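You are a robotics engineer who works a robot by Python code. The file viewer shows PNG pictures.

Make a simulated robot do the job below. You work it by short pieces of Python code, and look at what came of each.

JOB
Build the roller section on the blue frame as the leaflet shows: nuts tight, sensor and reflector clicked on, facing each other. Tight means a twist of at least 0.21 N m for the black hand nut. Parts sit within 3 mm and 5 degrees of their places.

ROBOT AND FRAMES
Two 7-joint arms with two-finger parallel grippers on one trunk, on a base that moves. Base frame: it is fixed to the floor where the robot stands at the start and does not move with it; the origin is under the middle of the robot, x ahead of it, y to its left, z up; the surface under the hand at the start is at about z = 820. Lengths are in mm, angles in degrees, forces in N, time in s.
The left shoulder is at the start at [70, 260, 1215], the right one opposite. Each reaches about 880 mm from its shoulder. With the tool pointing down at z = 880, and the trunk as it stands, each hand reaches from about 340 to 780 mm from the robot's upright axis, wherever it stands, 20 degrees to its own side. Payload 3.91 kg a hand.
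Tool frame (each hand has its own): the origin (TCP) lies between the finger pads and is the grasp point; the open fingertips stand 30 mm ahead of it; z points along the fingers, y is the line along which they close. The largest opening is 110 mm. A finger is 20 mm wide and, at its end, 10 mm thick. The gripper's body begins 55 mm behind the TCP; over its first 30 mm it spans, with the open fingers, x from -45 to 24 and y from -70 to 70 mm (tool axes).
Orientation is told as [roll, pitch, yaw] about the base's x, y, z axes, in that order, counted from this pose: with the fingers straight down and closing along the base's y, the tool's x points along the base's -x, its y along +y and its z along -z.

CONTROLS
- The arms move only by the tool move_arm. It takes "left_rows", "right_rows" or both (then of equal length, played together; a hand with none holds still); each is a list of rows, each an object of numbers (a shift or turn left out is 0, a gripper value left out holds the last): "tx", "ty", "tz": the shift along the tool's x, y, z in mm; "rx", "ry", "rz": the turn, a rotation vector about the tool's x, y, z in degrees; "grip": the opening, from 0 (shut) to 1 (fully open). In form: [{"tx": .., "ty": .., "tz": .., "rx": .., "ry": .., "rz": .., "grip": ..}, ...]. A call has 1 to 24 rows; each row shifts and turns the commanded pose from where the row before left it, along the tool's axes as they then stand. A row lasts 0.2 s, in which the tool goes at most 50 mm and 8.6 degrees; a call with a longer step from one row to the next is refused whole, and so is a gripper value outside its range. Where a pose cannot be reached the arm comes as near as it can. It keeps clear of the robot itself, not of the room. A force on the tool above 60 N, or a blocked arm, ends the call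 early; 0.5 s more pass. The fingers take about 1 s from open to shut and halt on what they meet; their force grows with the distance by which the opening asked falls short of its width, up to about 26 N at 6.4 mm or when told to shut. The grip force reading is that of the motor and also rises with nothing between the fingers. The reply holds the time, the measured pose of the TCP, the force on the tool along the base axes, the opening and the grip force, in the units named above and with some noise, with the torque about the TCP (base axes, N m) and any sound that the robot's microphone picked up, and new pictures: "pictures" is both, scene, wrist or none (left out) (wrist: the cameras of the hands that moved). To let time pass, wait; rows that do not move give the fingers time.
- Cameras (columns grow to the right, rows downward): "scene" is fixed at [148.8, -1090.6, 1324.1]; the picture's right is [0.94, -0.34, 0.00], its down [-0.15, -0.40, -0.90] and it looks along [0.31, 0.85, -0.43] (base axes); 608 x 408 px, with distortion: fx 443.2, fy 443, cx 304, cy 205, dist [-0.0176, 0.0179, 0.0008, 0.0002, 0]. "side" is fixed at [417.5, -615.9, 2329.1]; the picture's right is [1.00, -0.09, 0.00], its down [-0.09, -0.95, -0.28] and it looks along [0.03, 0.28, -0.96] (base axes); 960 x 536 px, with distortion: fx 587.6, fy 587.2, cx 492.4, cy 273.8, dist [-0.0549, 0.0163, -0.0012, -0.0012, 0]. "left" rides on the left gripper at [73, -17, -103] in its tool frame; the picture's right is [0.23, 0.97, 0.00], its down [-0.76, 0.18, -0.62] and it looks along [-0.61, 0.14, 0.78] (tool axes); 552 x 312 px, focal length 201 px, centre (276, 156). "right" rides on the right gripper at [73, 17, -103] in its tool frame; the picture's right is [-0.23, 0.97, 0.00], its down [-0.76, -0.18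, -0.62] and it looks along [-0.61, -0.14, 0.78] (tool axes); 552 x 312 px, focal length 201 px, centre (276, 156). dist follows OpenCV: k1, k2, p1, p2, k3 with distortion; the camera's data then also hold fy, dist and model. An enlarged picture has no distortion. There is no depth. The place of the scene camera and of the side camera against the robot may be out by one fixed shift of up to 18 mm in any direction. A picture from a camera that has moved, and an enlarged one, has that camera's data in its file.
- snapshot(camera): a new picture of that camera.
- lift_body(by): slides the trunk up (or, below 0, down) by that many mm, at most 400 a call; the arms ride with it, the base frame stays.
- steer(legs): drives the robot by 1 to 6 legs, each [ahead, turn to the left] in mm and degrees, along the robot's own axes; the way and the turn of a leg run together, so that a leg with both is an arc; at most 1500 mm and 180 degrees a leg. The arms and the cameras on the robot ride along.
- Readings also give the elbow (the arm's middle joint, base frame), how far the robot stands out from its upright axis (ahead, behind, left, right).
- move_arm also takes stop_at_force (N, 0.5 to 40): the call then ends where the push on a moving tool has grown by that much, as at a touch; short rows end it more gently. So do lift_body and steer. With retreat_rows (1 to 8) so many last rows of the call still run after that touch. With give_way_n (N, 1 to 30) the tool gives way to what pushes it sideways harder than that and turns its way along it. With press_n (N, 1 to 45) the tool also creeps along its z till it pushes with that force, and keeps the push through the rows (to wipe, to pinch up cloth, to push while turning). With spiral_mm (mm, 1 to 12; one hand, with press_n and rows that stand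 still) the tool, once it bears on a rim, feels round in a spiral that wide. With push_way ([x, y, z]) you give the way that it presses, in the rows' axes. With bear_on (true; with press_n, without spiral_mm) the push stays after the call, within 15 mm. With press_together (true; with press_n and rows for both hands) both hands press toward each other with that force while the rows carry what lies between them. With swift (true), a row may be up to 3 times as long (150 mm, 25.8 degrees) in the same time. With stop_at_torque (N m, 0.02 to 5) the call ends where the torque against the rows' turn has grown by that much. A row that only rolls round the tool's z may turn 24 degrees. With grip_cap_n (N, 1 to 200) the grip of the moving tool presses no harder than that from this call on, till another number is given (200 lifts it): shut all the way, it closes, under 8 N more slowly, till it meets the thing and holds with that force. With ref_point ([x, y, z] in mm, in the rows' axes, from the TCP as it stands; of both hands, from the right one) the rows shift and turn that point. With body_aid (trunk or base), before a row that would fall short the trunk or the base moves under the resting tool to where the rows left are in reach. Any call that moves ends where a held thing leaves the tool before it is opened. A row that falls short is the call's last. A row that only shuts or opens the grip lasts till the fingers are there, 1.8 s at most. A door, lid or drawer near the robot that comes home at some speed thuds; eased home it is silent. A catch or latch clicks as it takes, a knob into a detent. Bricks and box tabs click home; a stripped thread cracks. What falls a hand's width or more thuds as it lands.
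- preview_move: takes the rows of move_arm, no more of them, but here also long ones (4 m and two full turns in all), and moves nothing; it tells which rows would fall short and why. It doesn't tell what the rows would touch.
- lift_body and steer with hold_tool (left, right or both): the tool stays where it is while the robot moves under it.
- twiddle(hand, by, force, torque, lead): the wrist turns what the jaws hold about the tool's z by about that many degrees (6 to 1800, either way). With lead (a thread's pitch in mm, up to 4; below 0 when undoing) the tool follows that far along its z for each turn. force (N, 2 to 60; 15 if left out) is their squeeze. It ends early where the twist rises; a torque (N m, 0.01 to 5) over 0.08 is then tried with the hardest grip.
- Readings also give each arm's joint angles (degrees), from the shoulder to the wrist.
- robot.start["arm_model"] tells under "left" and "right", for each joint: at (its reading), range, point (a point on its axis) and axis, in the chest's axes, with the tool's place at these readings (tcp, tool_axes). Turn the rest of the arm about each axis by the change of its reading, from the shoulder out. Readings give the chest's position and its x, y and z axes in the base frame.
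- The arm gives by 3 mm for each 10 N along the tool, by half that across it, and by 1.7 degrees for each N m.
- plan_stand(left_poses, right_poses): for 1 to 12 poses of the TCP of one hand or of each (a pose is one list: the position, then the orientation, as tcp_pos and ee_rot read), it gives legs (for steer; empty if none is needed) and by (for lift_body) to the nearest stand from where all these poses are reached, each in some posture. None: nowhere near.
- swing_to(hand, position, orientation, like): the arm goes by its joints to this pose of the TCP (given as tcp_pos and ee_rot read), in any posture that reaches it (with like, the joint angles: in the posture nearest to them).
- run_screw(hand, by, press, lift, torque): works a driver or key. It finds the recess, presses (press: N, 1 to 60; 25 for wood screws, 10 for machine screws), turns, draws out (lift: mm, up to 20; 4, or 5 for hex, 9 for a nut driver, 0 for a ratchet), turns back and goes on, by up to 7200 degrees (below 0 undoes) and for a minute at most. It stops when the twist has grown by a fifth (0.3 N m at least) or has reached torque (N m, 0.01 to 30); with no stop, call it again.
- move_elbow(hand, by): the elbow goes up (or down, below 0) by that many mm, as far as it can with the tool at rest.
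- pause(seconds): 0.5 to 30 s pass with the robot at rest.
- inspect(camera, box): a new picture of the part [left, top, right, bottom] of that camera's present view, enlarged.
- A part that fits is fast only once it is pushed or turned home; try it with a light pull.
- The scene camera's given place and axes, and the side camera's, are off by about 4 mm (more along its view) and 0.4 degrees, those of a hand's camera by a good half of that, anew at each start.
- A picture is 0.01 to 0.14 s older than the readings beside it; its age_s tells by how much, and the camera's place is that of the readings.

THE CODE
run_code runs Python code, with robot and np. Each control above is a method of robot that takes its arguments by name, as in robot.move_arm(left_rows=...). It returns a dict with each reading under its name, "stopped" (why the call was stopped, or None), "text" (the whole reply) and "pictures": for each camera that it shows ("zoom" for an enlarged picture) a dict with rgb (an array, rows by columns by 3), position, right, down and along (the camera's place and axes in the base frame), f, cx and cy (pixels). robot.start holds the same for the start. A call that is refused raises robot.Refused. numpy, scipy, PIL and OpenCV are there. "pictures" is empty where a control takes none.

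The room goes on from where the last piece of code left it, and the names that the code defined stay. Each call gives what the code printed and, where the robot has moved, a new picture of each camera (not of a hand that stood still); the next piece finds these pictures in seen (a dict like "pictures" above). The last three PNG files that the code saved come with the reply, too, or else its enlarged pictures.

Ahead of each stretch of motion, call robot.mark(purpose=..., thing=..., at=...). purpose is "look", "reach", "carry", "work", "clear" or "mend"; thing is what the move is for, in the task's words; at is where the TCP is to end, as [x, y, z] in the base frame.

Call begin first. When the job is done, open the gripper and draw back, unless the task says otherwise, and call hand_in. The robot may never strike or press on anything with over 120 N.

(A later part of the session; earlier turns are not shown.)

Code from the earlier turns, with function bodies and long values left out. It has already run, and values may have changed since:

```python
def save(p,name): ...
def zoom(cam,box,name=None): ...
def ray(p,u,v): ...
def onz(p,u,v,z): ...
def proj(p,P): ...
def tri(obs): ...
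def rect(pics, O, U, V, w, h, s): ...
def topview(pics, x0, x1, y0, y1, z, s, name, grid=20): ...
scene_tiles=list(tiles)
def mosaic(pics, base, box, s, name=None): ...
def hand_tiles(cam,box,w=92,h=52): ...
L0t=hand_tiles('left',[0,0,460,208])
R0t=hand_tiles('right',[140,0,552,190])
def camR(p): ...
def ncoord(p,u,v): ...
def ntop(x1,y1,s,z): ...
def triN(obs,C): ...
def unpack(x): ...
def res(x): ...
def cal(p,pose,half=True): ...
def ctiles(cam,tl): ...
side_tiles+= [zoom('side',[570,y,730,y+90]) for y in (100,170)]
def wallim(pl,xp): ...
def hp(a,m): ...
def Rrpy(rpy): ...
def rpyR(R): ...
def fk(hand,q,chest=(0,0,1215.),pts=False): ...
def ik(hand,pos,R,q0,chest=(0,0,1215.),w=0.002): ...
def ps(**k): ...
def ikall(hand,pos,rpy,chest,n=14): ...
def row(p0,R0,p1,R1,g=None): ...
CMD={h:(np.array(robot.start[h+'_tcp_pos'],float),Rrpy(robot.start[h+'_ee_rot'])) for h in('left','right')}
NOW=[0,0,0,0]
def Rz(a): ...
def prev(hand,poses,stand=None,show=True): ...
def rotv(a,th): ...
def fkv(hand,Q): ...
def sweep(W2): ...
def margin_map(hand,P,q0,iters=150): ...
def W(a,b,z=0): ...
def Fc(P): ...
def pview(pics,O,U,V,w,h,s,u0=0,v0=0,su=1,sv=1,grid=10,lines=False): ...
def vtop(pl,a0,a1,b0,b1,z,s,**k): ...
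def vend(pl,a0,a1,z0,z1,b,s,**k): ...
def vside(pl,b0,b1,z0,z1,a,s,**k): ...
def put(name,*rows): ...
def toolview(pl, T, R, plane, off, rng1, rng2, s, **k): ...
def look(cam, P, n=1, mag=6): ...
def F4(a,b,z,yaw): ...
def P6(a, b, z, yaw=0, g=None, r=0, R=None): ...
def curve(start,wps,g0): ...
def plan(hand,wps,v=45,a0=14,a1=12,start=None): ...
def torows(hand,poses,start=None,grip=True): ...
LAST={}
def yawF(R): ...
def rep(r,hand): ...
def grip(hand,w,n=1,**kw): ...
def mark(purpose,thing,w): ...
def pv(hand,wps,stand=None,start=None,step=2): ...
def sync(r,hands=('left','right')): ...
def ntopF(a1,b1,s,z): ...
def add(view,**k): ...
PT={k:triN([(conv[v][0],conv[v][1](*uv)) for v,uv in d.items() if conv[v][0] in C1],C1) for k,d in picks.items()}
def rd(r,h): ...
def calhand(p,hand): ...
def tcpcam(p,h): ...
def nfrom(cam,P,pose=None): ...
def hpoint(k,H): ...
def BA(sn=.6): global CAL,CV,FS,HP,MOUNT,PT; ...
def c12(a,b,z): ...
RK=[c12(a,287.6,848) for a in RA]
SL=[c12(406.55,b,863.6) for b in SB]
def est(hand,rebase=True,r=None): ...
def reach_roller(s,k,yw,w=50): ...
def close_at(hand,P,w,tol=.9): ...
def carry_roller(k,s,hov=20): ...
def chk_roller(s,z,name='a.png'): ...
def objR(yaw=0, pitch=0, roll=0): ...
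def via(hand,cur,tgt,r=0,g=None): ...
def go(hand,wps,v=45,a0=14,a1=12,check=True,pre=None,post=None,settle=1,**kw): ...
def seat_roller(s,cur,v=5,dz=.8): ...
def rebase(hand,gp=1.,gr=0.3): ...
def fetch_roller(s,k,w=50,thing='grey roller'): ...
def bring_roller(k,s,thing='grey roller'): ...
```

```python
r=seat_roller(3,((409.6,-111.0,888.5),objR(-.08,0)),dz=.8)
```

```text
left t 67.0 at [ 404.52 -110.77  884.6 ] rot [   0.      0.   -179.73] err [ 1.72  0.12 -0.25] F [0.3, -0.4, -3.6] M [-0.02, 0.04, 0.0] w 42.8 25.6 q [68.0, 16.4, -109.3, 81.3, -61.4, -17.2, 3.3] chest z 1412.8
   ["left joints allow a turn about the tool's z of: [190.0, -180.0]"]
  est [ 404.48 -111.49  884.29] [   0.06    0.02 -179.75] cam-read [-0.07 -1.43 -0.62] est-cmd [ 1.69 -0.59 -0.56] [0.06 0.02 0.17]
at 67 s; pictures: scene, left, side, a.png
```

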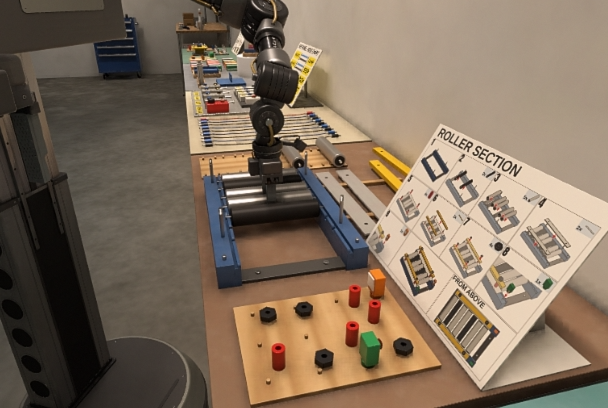

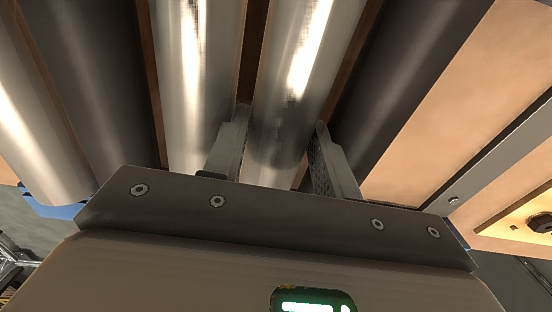

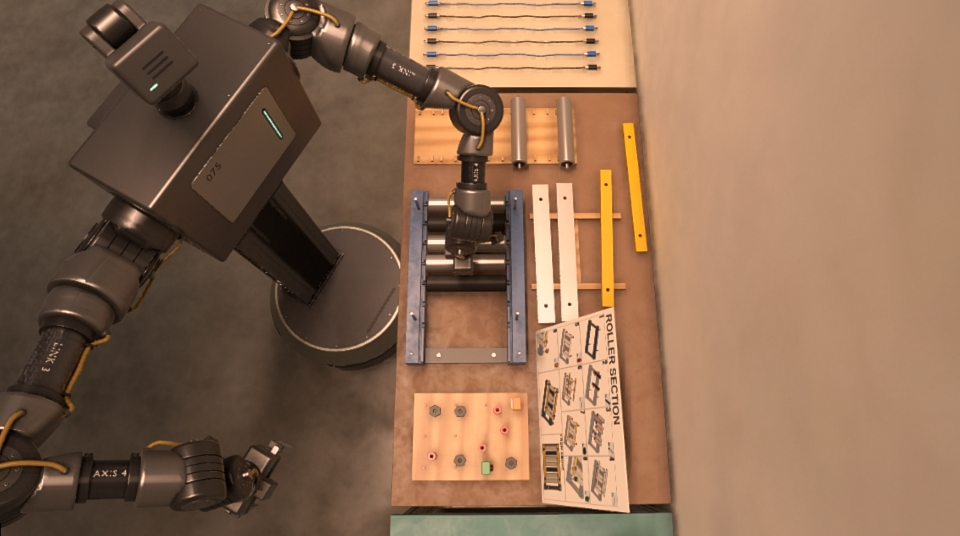

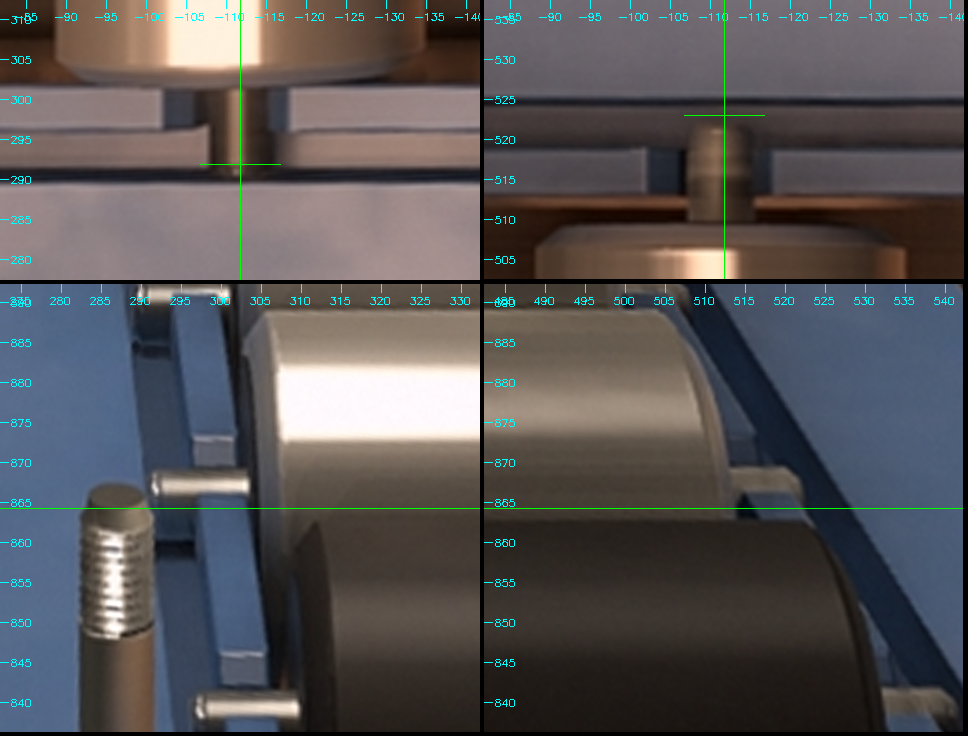

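```python
fetch_roller(3,4,46.2)
assert 41<LAST['r']['left_width']<44
bring_roller(4,5)
```

```text
left t 67.7 at [ 404.73 -110.85  884.5 ] rot [   0.      0.1  -179.73] err [ 1.93  0.04 -0.35] F [-0.2, 1.5, 0.3] M [0.01, 0.03, -0.01] w 45.5 0.0 q [68.0, 16.4, -109.4, 81.2, -61.4, -17.1, 3.2] chest z 1412.9
   ['left_mean force: [0.39, 0.63, -1.26]', 'right_mean force: [0.17, -0.17, 0.04]', "left joints allow a turn about the tool's z of: [190.0, -180.0]"]
  est [ 404.69 -111.53  884.23] [   0.04    0.08 -179.79] cam-read [-0.07 -1.36 -0.54] est-cmd [ 1.89 -0.64 -0.62] [0.04 0.08 0.13]
left t 72.0 at [549.46 281.66 871.7 ] rot [ 0.    0.   89.97] err [-2.34 -0.94  1.49] F [0.0, -0.4, -0.3] M [0.0, 0.0, 0.03] w 56.6 0.0 q [70.0, 59.3, -124.3, 75.4, -37.5, 1.6, -131.1] chest z 1410.6
   ["left joints allow a turn about the tool's z of: [50.0, -330.0]"]
  est [549.22 282.09 871.3 ] [ 0.01  0.04 89.89] cam-read [-0.49  0.86 -0.79] est-cmd [-2.59 -0.51  1.1 ] [ 0.01  0.04 -0.11]
left t 73.1 at [550.55 281.86 871.4 ] rot [ 0.    0.1  89.97] err [ 1.33 -0.23  0.1 ] F [1.7, -0.2, 0.6] M [0.02, -0.04, -0.02] w 42.8 25.8 q [70.1, 59.3, -124.3, 75.1, -37.6, 1.8, -131.1] chest z 1410.6
   ['left_mean force: [1.59, -0.29, 0.39]', 'right_mean force: [-0.29, -0.09, 0.06]', "left joints allow a turn about the tool's z of: [50.0, -330.0]"]
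  est [550.77 281.55 871.39] [ 0.05  0.15 89.98] cam-read [ 0.44 -0.61 -0.03] est-cmd [ 1.56 -0.54  0.08] [0.05 0.14 0.01]
left t 78.1 at [ 410.01 -218.9   908.5 ] rot [  0.    -0.3  179.77] err [1.65 0.82 0.11] F [0.2, 0.0, -2.9] M [0.03, -0.01, 0.0] w 42.8 26.1 q [72.0, 0.1, -111.1, 60.8, -63.0, -5.7, 1.3] chest z 1411.0
   ["left joints allow a turn about the tool's z of: [190.0, -200.0]"]
  est [ 409.61 -219.23  909.47] [  0.05  -0.23 179.77] cam-read [-0.79 -0.66  1.93] est-cmd [1.25 0.49 1.07] [ 0.05 -0.23 -0.23]
plane z 886.8701690687575 [ 407.37 -221.74  864.39]
at 78 s; pictures: scene, left, side, a.png
```

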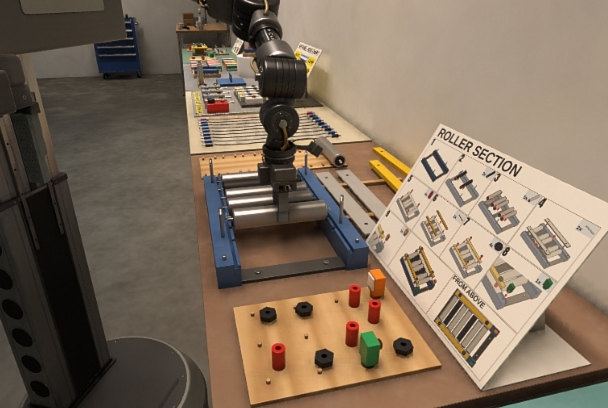

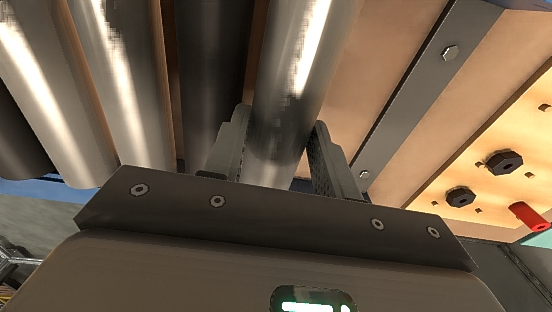

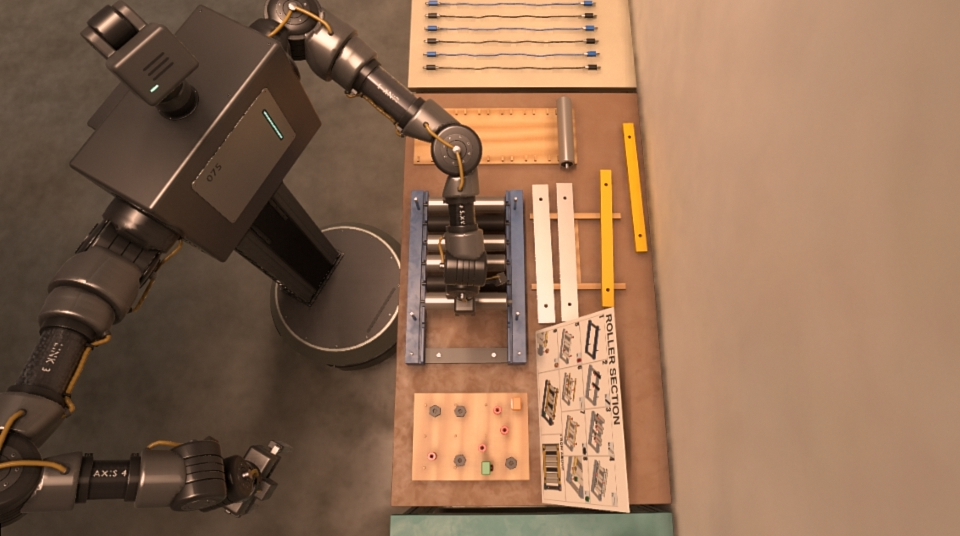

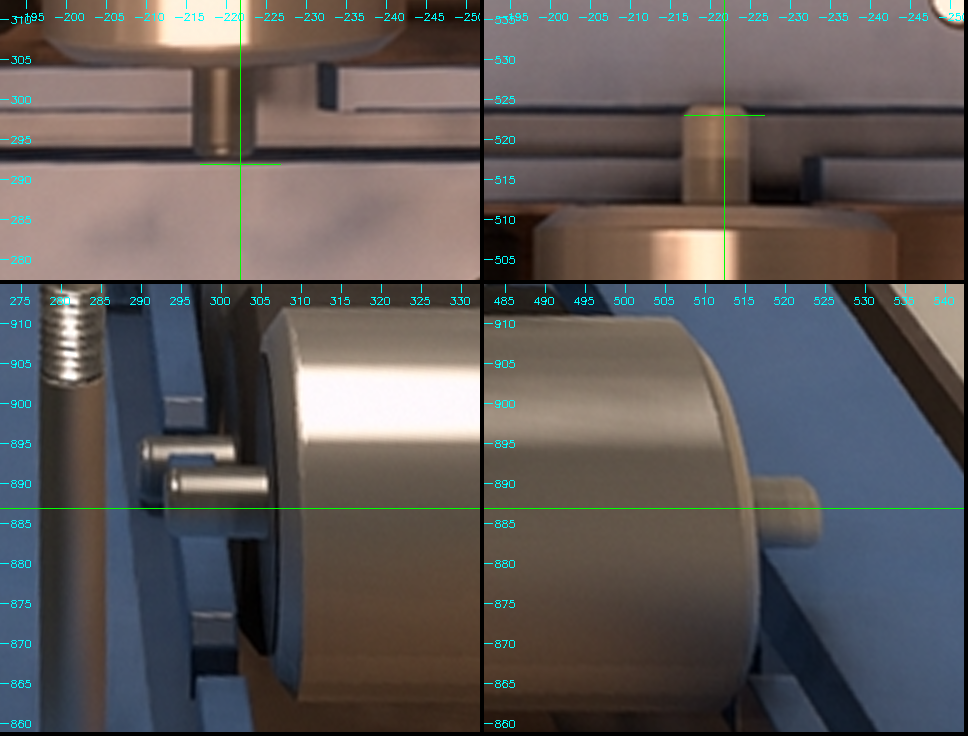

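```python
r=seat_roller(5,((408.2,-220.2,886.3),objR(-.2,.25)),dz=.8)
```

```text
left t 79.5 at [ 408.91 -220.2   888.1 ] rot [   0.2     0.3  -179.93] err [1.49 1.06 0.81] F [-1.2, -0.9, -3.8] M [-0.02, 0.01, -0.14] w 42.8 25.5 q [69.8, -1.3, -112.3, 56.7, -60.9, -5.8, -0.5] chest z 1411.7
   ["left joints allow a turn about the tool's z of: [190.0, -290.0]"]
  est [ 409.57 -220.52  888.62] [   0.22    0.28 -179.94] cam-read [ 1.3  -0.64  1.04] est-cmd [2.14 0.73 1.33] [ 0.22  0.03 -0.14]
at 80 s; pictures: scene, left, side, a.png
```

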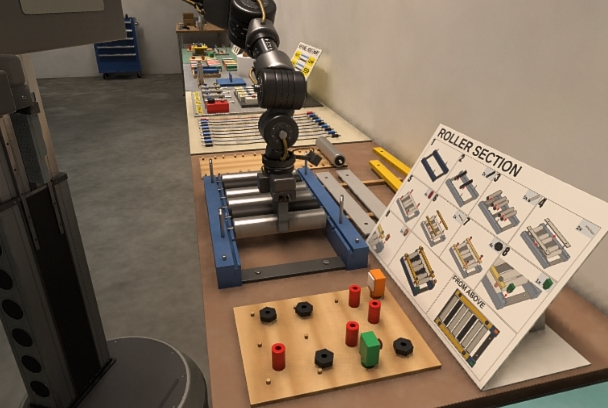

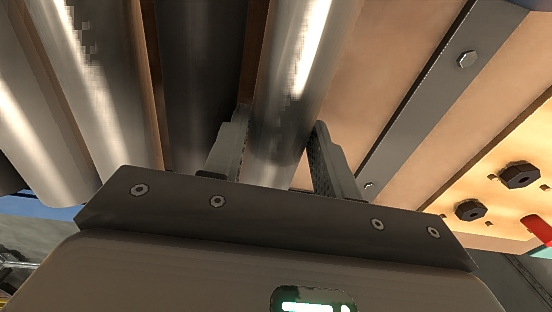

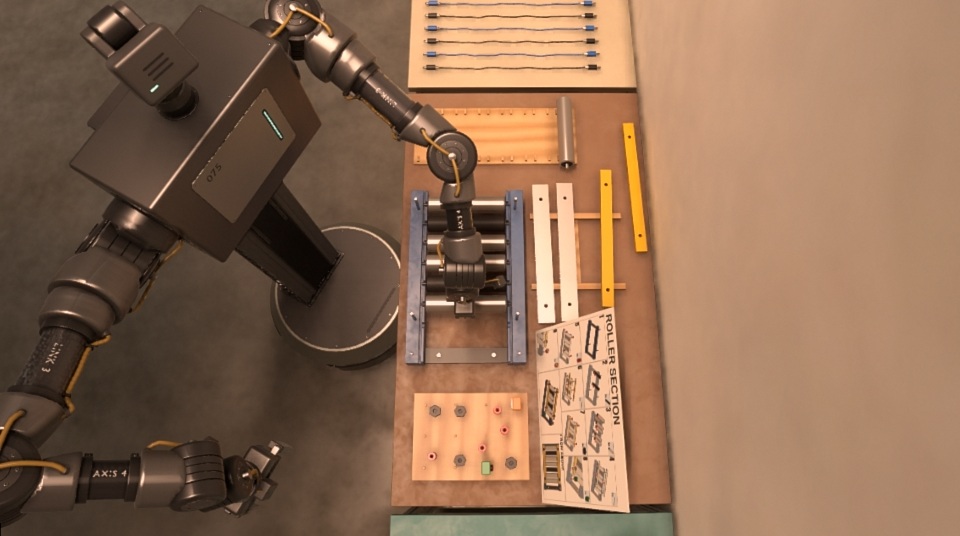

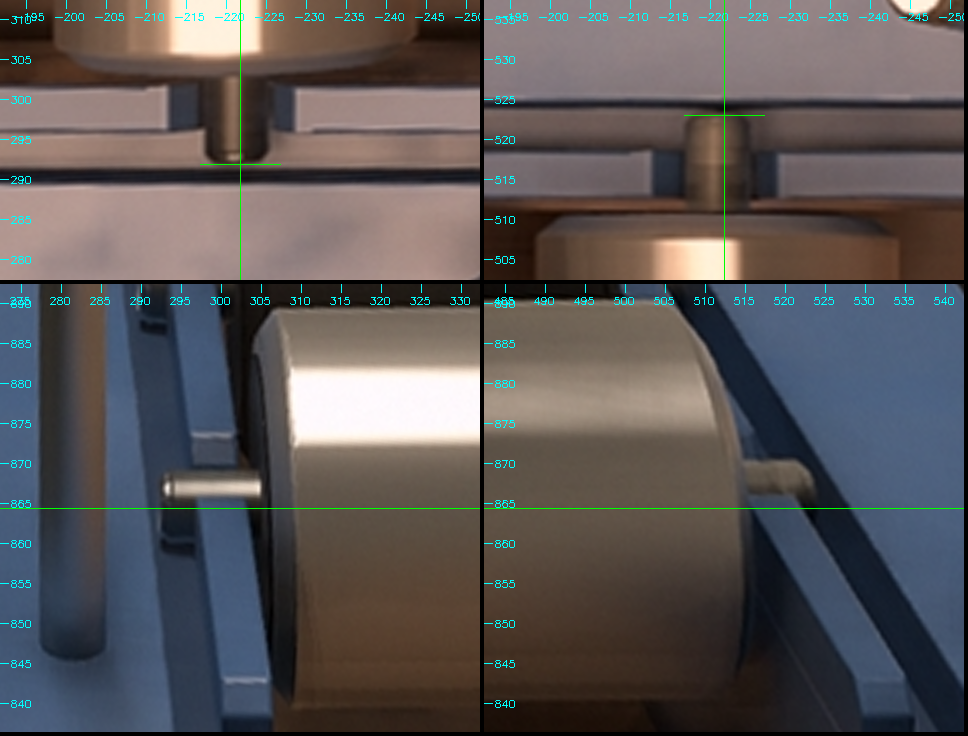

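```python
t=pv('left',[P6(*(SL[5][:2]),936,180,r=10),P6(520,0,985,150,r=120),P6(*RK[6][:2],960,90,r=45),P6(*RK[6][:2],870,90)]+carry_roller(6,6,0))
assert t['text'].startswith('every')
fetch_roller(5,6,46.2)
assert 41<LAST['r']['left_width']<44
bring_roller(6,6)
```

```text
every row is in reach
left t 80.4 at [ 409.21 -220.18  887.7 ] rot [   0.2     0.3  -179.63] err [1.78 1.08 0.41] F [-0.2, -0.5, 0.5] M [0.02, 0.03, 0.01] w 45.7 0.0 q [69.7, -1.6, -112.3, 55.9, -61.0, -5.6, -0.5] chest z 1411.4
   ['left_mean force: [0.0, -1.84, -0.92]', 'right_mean force: [0.21, 0.13, -0.13]', "left joints allow a turn about the tool's z of: [190.0, -290.0]"]
  est [ 408.69 -220.64  888.43] [   0.21    0.27 -179.63] cam-read [-1.04 -0.93  1.45] est-cmd [1.26 0.62 1.14] [0.21 0.02 0.17]
left t 84.6 at [681.76 280.52 871.7 ] rot [ 0.1  -0.2  89.77] err [-2.17 -1.41  1.06] F [0.4, -1.1, -0.4] M [0.01, 0.06, 0.02] w 57.4 0.0 q [60.5, 33.5, -141.6, 13.4, -29.1, 47.1, -129.6] chest z 1413.3
   ["left joints allow a turn about the tool's z of: [50.0, -300.0]"]
  est [681.87 280.37 872.55] [ 0.16 -0.19 89.78] cam-read [ 0.22 -0.29  1.69] est-cmd [-2.06 -1.56  1.91] [ 0.16 -0.19 -0.22]
left t 85.7 at [682.41 281.18 873.9 ] rot [-0.2  -0.3  89.87] err [0.54 0.81 1.35] F [2.9, -0.2, 0.9] M [0.02, -0.06, 0.03] w 42.8 25.6 q [60.6, 33.6, -140.7, 13.7, -29.9, 46.3, -130.6] chest z 1413.3
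   ['left_mean force: [1.52, -0.21, 0.52]', 'right_mean force: [0.03, 0.03, 0.04]', "left joints allow a turn about the tool's z of: [50.0, -300.0]"]
  est [682.25 281.06 872.9 ] [-0.17 -0.21 89.89] cam-read [-0.3  -0.22 -1.99] est-cmd [0.39 0.69 0.36] [-0.22 -0.15 -0.05]
left t 90.8 at [ 412.08 -272.73  909.2 ] rot [ -0.2   -0.1  179.97] err [2.11 1.78 0.74] F [-0.6, -0.3, -2.0] M [-0.04, 0.01, -0.04] w 42.8 25.9 q [70.0, -12.1, -112.1, 37.1, -64.0, 1.8, -7.8] chest z 1412.1
   ["left joints allow a turn about the tool's z of: [190.0, -270.0]"]
  est [ 412.27 -272.88  908.95] [ -0.18  -0.15 179.93] cam-read [ 0.38 -0.3  -0.49] est-cmd [2.3  1.63 0.5 ] [-0.18 -0.15 -0.07]
plane z 885.5452860207344 [ 407.38 -276.74  864.46]
at 91 s; pictures: scene, left, side, a.png
```

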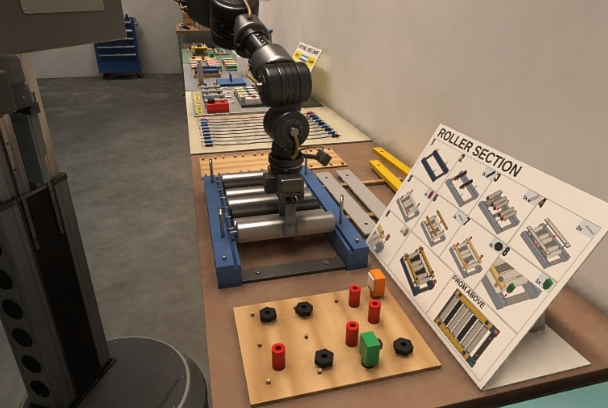

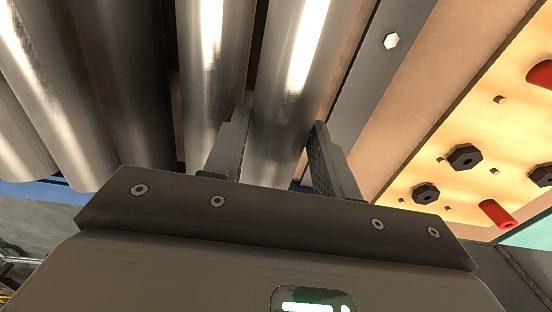

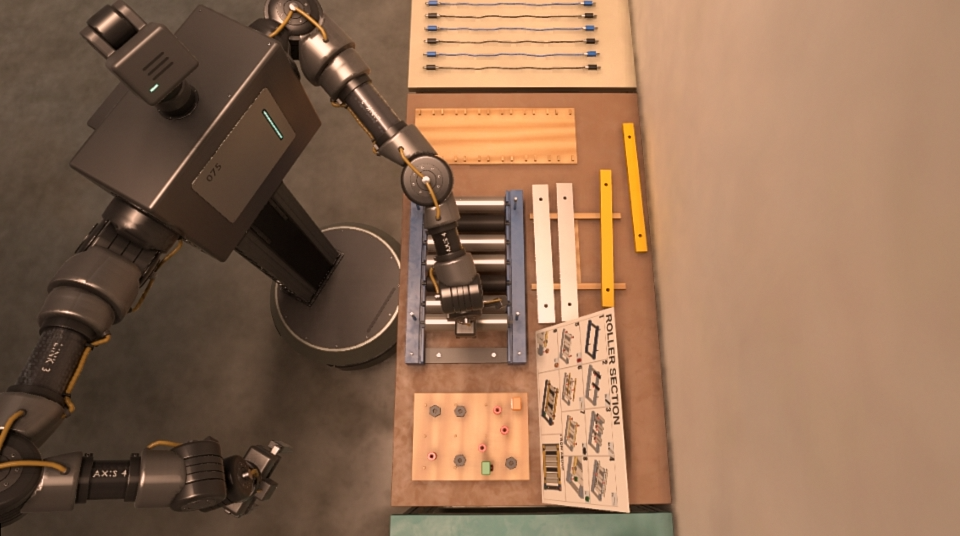

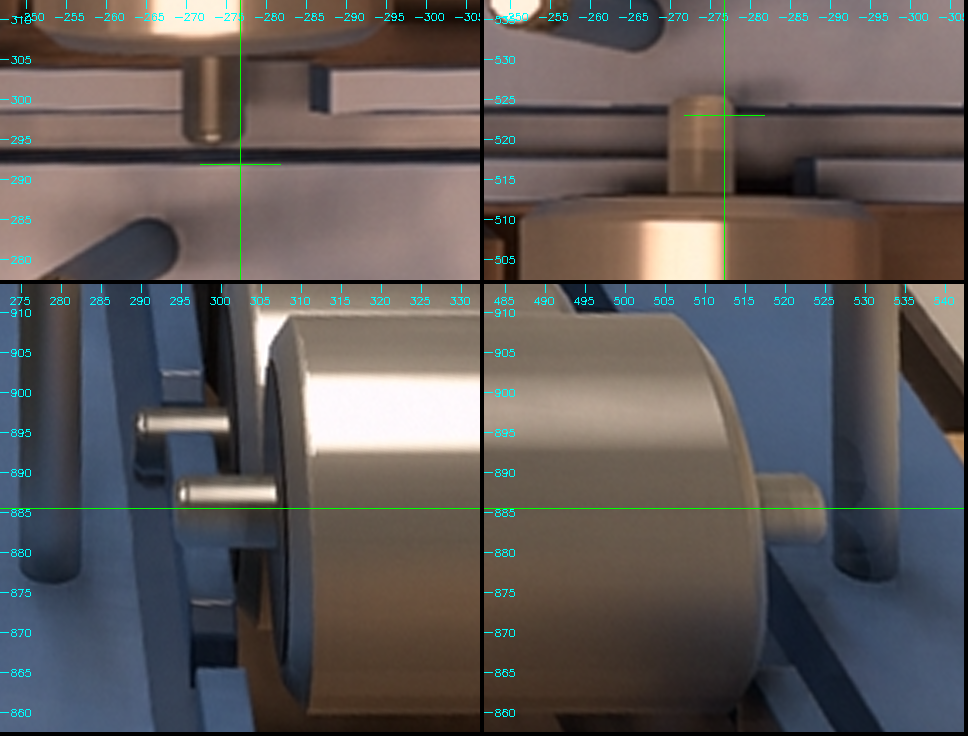

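```python
r=seat_roller(6,((409.8,-273.3,883.4),objR(-.05,0)),dz=.6)
```

```text
left t 92.3 at [ 409.13 -275.79  888.4 ] rot [ -0.3    0.   179.97] err [ 1.59  2.15 -1.71] F [1.5, 0.3, -0.6] M [0.05, 0.03, -0.08] w 42.8 25.7 q [67.3, -16.0, -115.4, 28.2, -62.1, 5.2, -10.7] chest z 1412.1
   ["left joints allow a turn about the tool's z of: [190.0, -270.0]"]
  est [ 409.28 -276.91  888.89] [ -0.23  -0.01 179.99] cam-read [ 0.3  -2.23  0.97] est-cmd [ 1.73  1.04 -1.22] [ -0.23  -0.01 359.94]
at 92 s; pictures: scene, left, side, a.png
```

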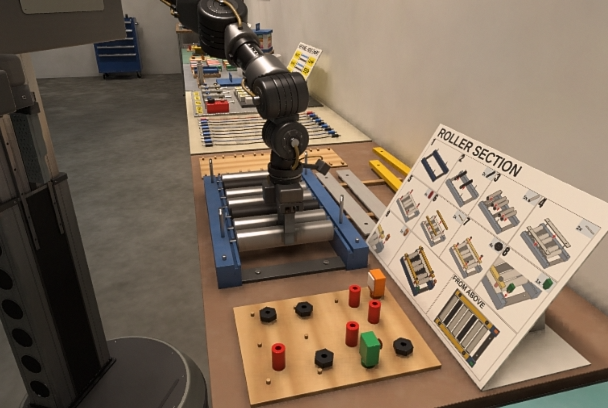

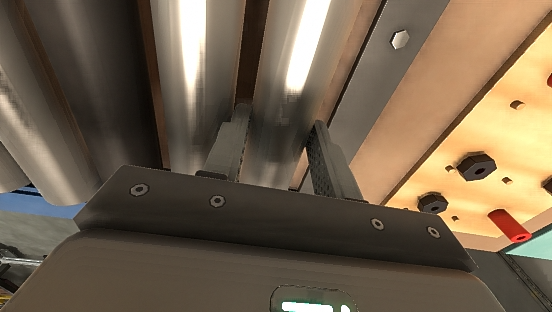

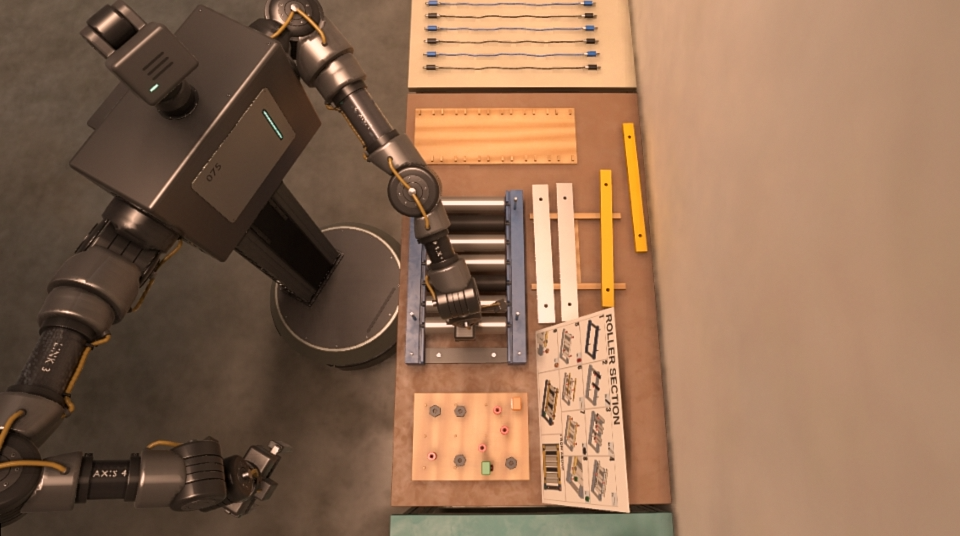

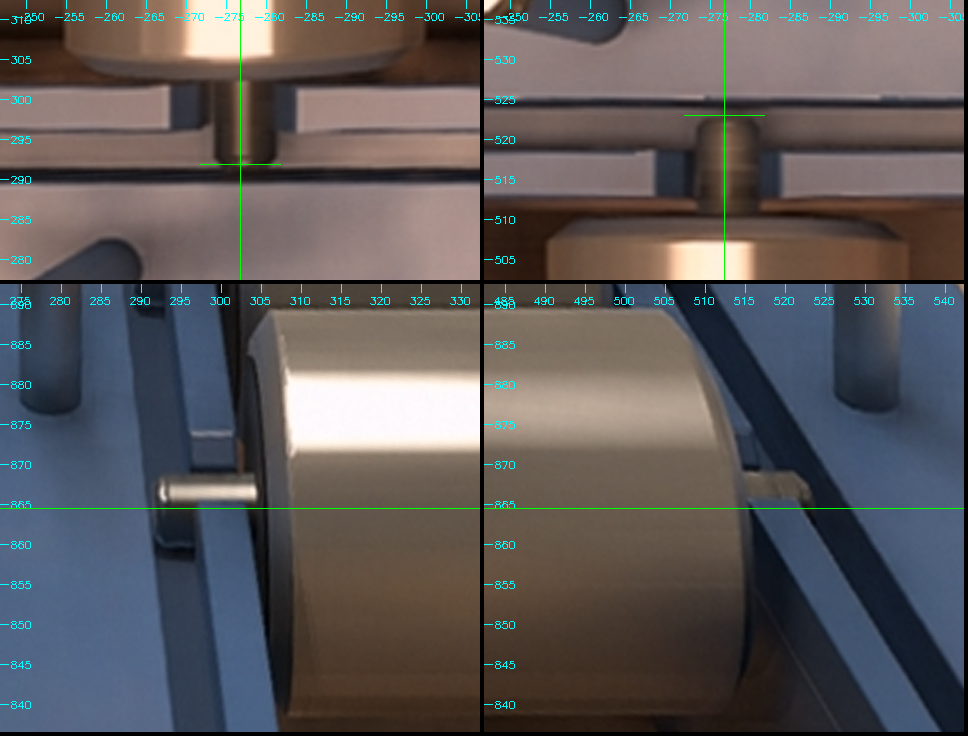

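```python
cl=[cal(p,CV['L0']) for p in L0t]; cr=[cal(p,CV['R0']) for p in R0t]; cs=ctiles('scene',scene_tiles); cd=ctiles('side',side_tiles)
put('a.png',vtop(cd,575,830,-300,180,837,3.6,grid=20))
put('b.png',vtop(cr,640,740,-200,60,837,4),vtop(cd,640,740,-200,60,837,4),[vend(cs,580,660,812,850,-265,8),vend(cs,690,800,812,860,14,8)])
for k in('h1L','h1R','h2L','y1L','y2L'): print(k,Fc(PT[k]))
```

```text
h1L [609.39  79.99 836.88]
h1R [ 613.81 -220.33  837.15]
h2L [676.08  83.38 837.14]
y1L [790.42 120.29 845.95]
y2L [870.72 275.48 833.89]
at 92 s; pictures: a.png, b.png
```

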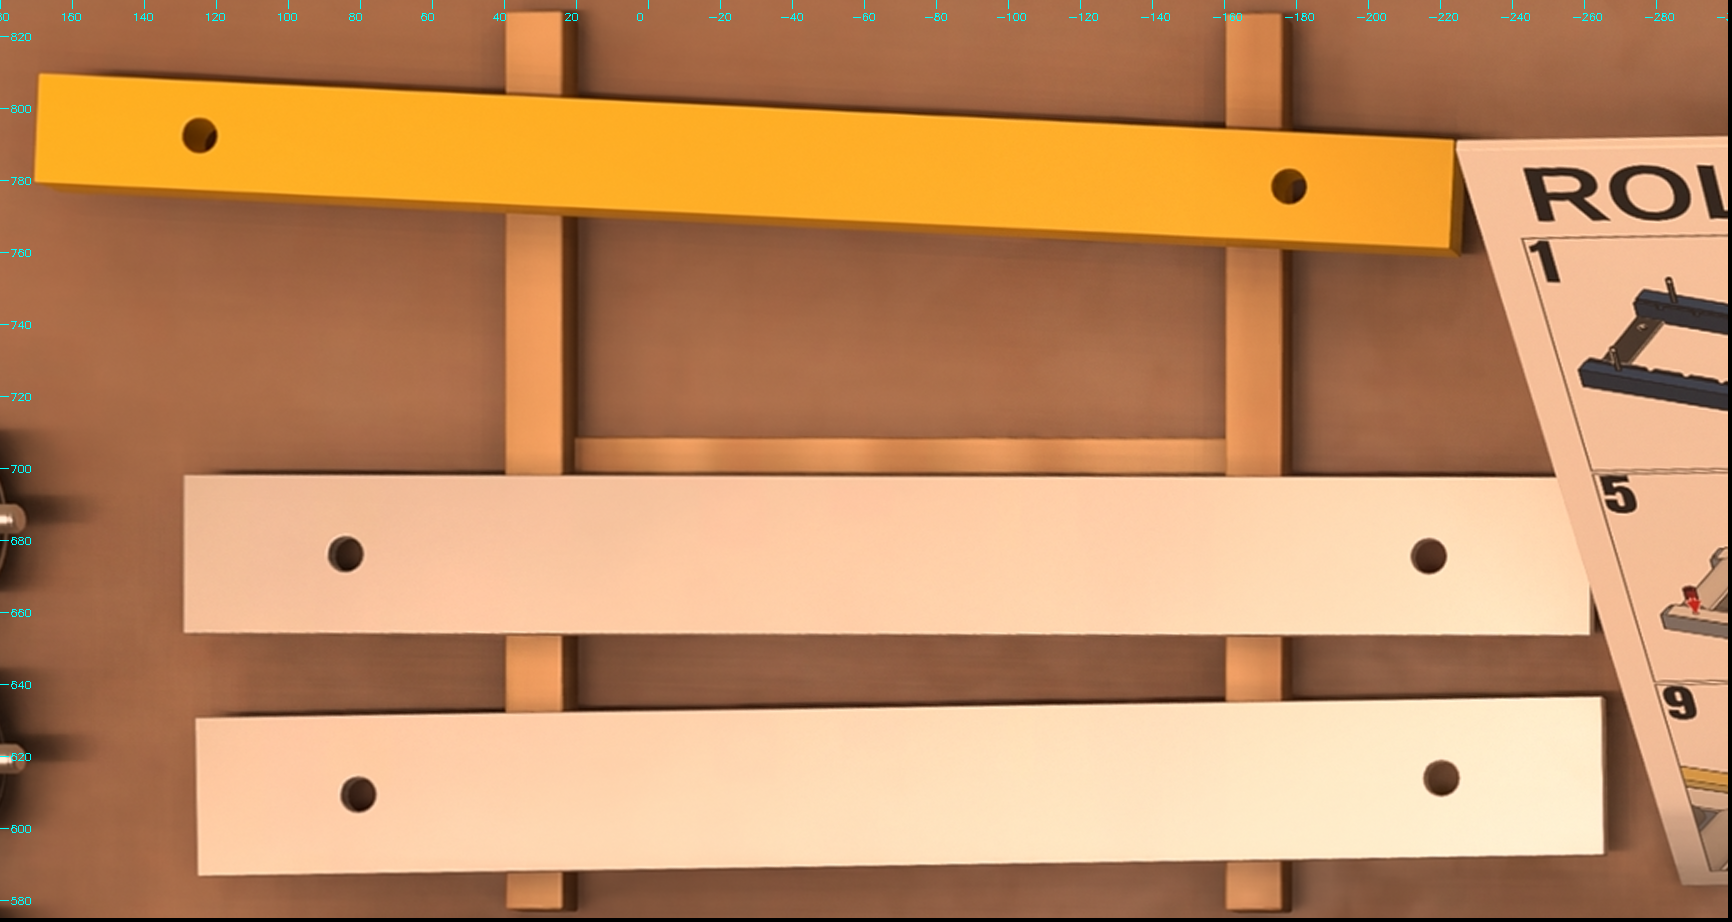

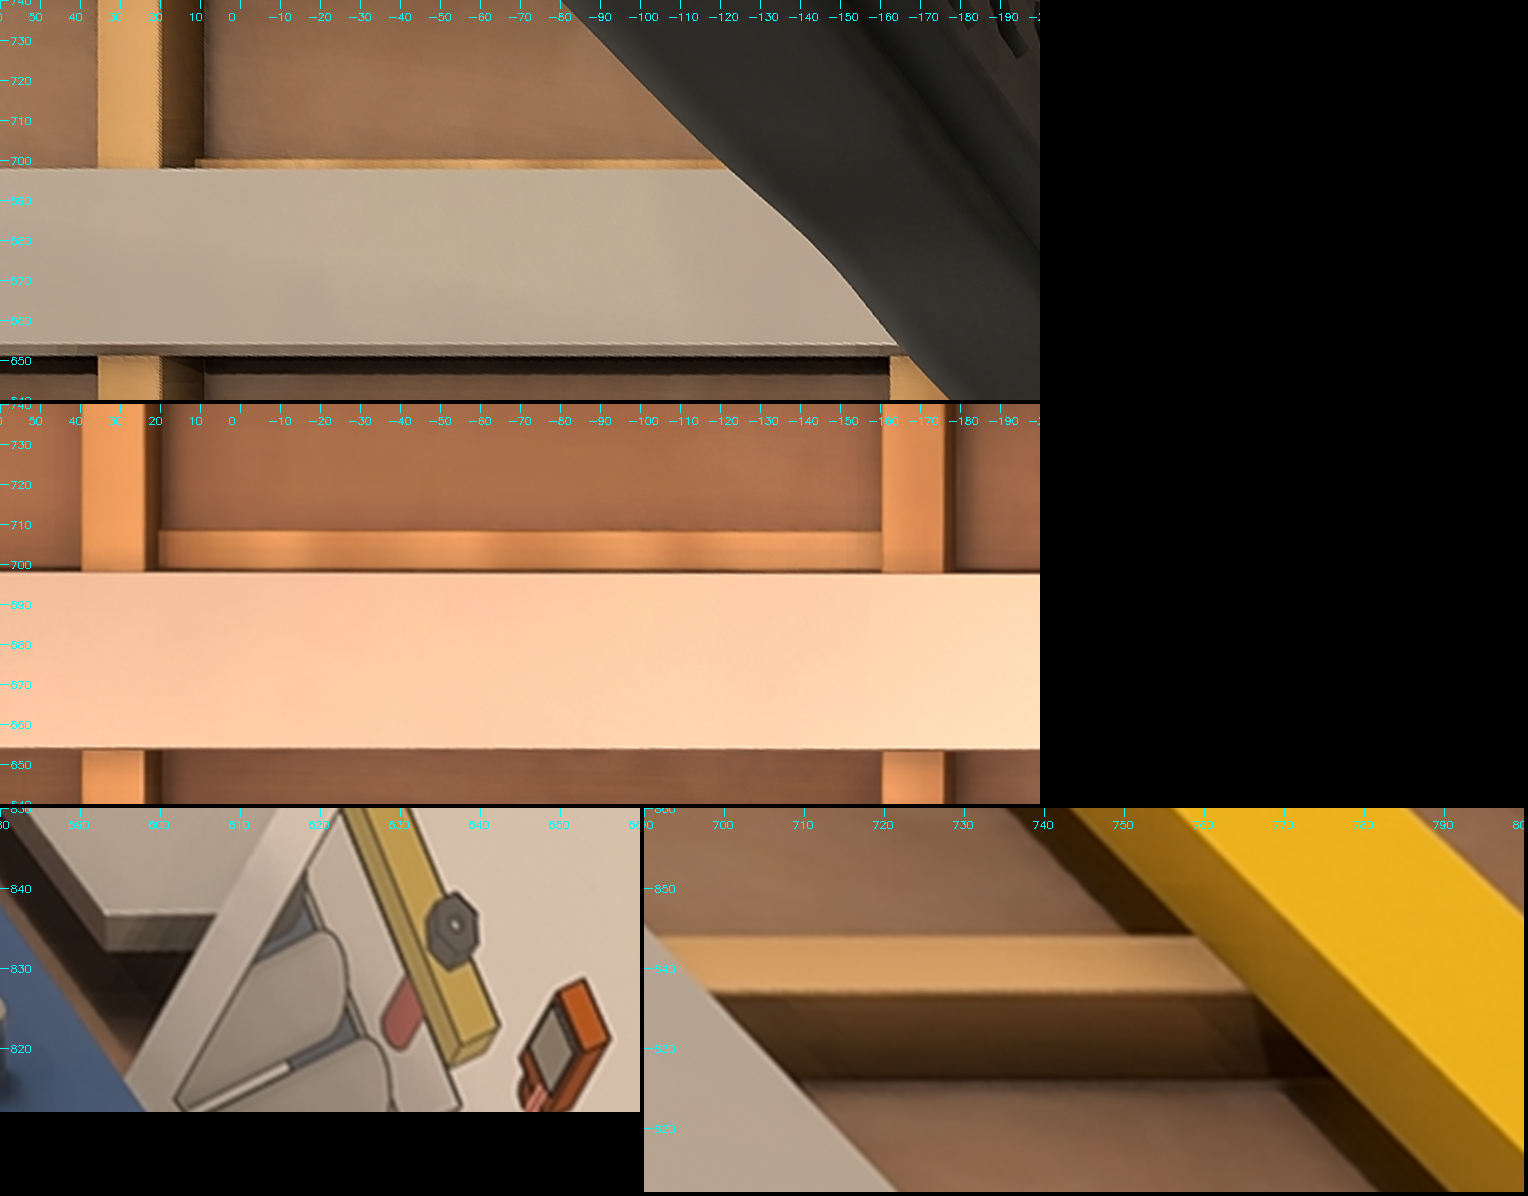

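```python
STUD={k:Fc(PT['s'+k]) for k in('FL','FR','NL','NR')}
AF,AN,BC=535.4,279.3,-111.65
ST1=((611.65,-70.1),0.86); ST2=((675.9,-66.5),-0.11)
def strip_grasp(S,off=27.5):
    (a,b),y=S; return a-off*np.sin(np.radians(y)),b+off*np.cos(np.radians(y)),y
g1=strip_grasp(ST1); g2=strip_grasp(ST2); print(g1,g2)
for tz in(0,20,50):
    st=[NOW[0],NOW[1],NOW[2],tz]; s0=(W(g1[0],g1[1],930),P6(0,0,0,90)['R'])
    pv('left',[P6(g1[0],g1[1],858,90),P6(g1[0],g1[1],985,90,r=30),P6(AN,-84,985,90,r=20),P6(AN,-84,905,90),P6(AN,-84,950,90,r=20),P6(g2[0],g2[1],950,90,r=30),P6(g2[0],g2[1],858,90),P6(g2[0],g2[1],985,90,r=30),P6(AF,-84,985,90,r=20),P6(AF,-84,905,90)],st,s0)
pv('left',[P6(409,-277,940,180,r=15),P6(480,-170,985,150,r=60),P6(g1[0],g1[1],960,90,r=30),P6(g1[0],g1[1],930,90)]);
```

```text
(np.float64(611.2372451309151), np.float64(-42.603097748690914), 0.86) (np.float64(675.9527961774395), np.float64(-39.000050680707645), -0.11)
every row is in reach
every row is in reach
every row is in reach
every row is in reach
at 92 s; pictures: scene, side
```

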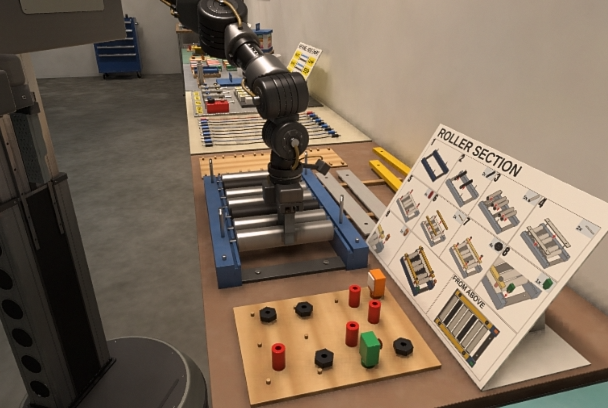

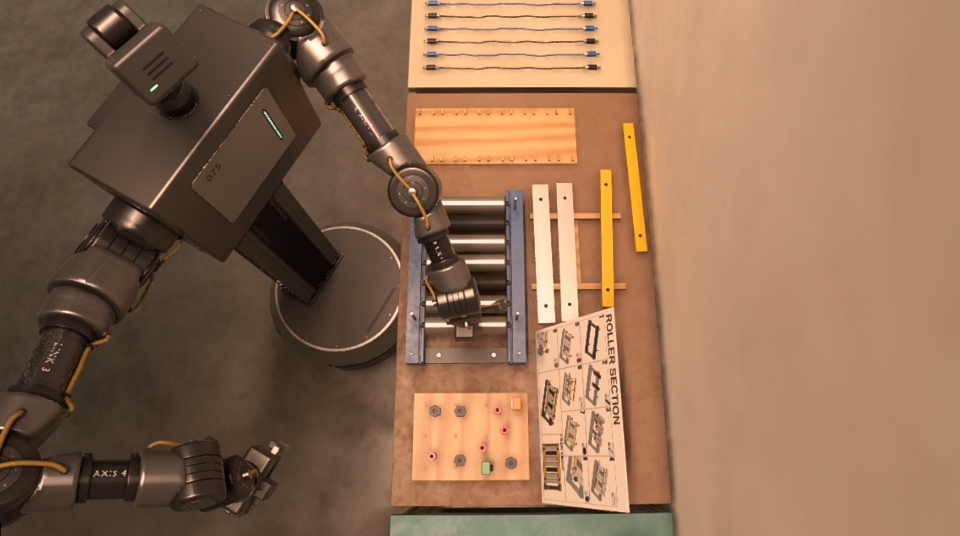

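```python
mark('clear','grey roller',CMD['left'][0]); grip('left',46.2); rebase('left')
p,R=CMD['left']
mark('reach','grey strip',P6(g1[0],g1[1],858.5))
go('left',[dict(p=p+[0,0,945-p[2]],R=R,g=46.2,r=20),P6(g1[0],g1[1],945,90+g1[2],r=25,g=55),P6(g1[0],g1[1],925,90+g1[2])])
r=robot.lift_body(by=-155,hold_tool='both'); rep(r,'left'); sync(r,('right',)); rebase('left',1,.6)
go('left',[P6(g1[0],g1[1],890,90+g1[2],r=15),P6(g1[0],g1[1],858.5,90+g1[2])],v=25); T,R=est('left',False)
hz=zoom('left',[196,80,356,170]); save(hz,'a.png')
put('b.png',[look('side',T)[0]['rgb'],look('scene',T)[0]['rgb']])
```

```text
left t 93.4 at [ 410.01 -276.72  890.  ] rot [ -0.3    0.   179.97] err [ 2.47  1.23 -0.11] F [-0.8, 0.5, -0.6] M [-0.02, 0.02, -0.01] w 45.5 0.1 q [67.2, -16.3, -115.7, 27.4, -62.1, 5.6, -11.0] chest z 1412.1
   ['left_mean force: [0.1, 0.18, -0.21]', 'right_mean force: [-0.2, -0.27, -0.11]', "left joints allow a turn about the tool's z of: [190.0, -270.0]"]
  est [ 409.88 -277.47  889.57] [ -0.22  -0.03 179.96] cam-read [-0.26 -1.5  -0.87] est-cmd [ 2.34  0.48 -0.54] [ -0.22  -0.03 359.91]
left t 97.0 at [610.13 -42.   921.8 ] rot [ 0.    0.   90.87] err [-1.1  0.6 -3.2] F [0.9, -0.1, -0.3] M [-0.03, -0.01, -0.02] w 54.4 0.1 q [78.4, 18.1, -126.9, 49.5, -50.7, 15.7, -109.4] chest z 1413.1
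   ["left joints allow a turn about the tool's z of: [70.0, -360.0]"]
left t 99.9 at [610.88 -41.33 923.4 ] rot [ 0.    0.   90.97] err [-0.36  1.27 -1.6 ] F [-1.1, -0.6, 0.0] M [0.0, -0.03, -0.06] w 54.4 0.1 q [96.4, 25.9, -122.3, 69.9, -63.7, 15.2, -104.0] chest z 1257.3
stand [-82.   -0.2 -33.9  42.3] [-85.0, 4.3, -34.2] None
  est [610.35 -41.97 924.4 ] [ 0.05  0.05 91.01] cam-read [-1.06 -1.28  2.  ] est-cmd [-0.89  0.63 -0.6 ] [0.05 0.05 0.15]
left t 101.3 at [611.09 -42.62 857.5 ] rot [ 0.    0.   90.97] err [-0.15 -0.02 -1.  ] F [0.0, -0.4, 1.0] M [-0.02, 0.0, -0.01] w 54.4 0.1 q [88.9, 23.5, -123.6, 63.3, -58.3, 13.6, -106.0] chest z 1257.4
   ["left joints allow a turn about the tool's z of: [80.0, -300.0]"]
  est [611.14 -42.32 857.55] [-0.02  0.11 91.02] cam-read [0.11 0.6  0.1 ] est-cmd [-0.09  0.28 -0.95] [-0.02  0.11  0.16]
at 101 s; pictures: scene, left, side, a.png, b.png
```

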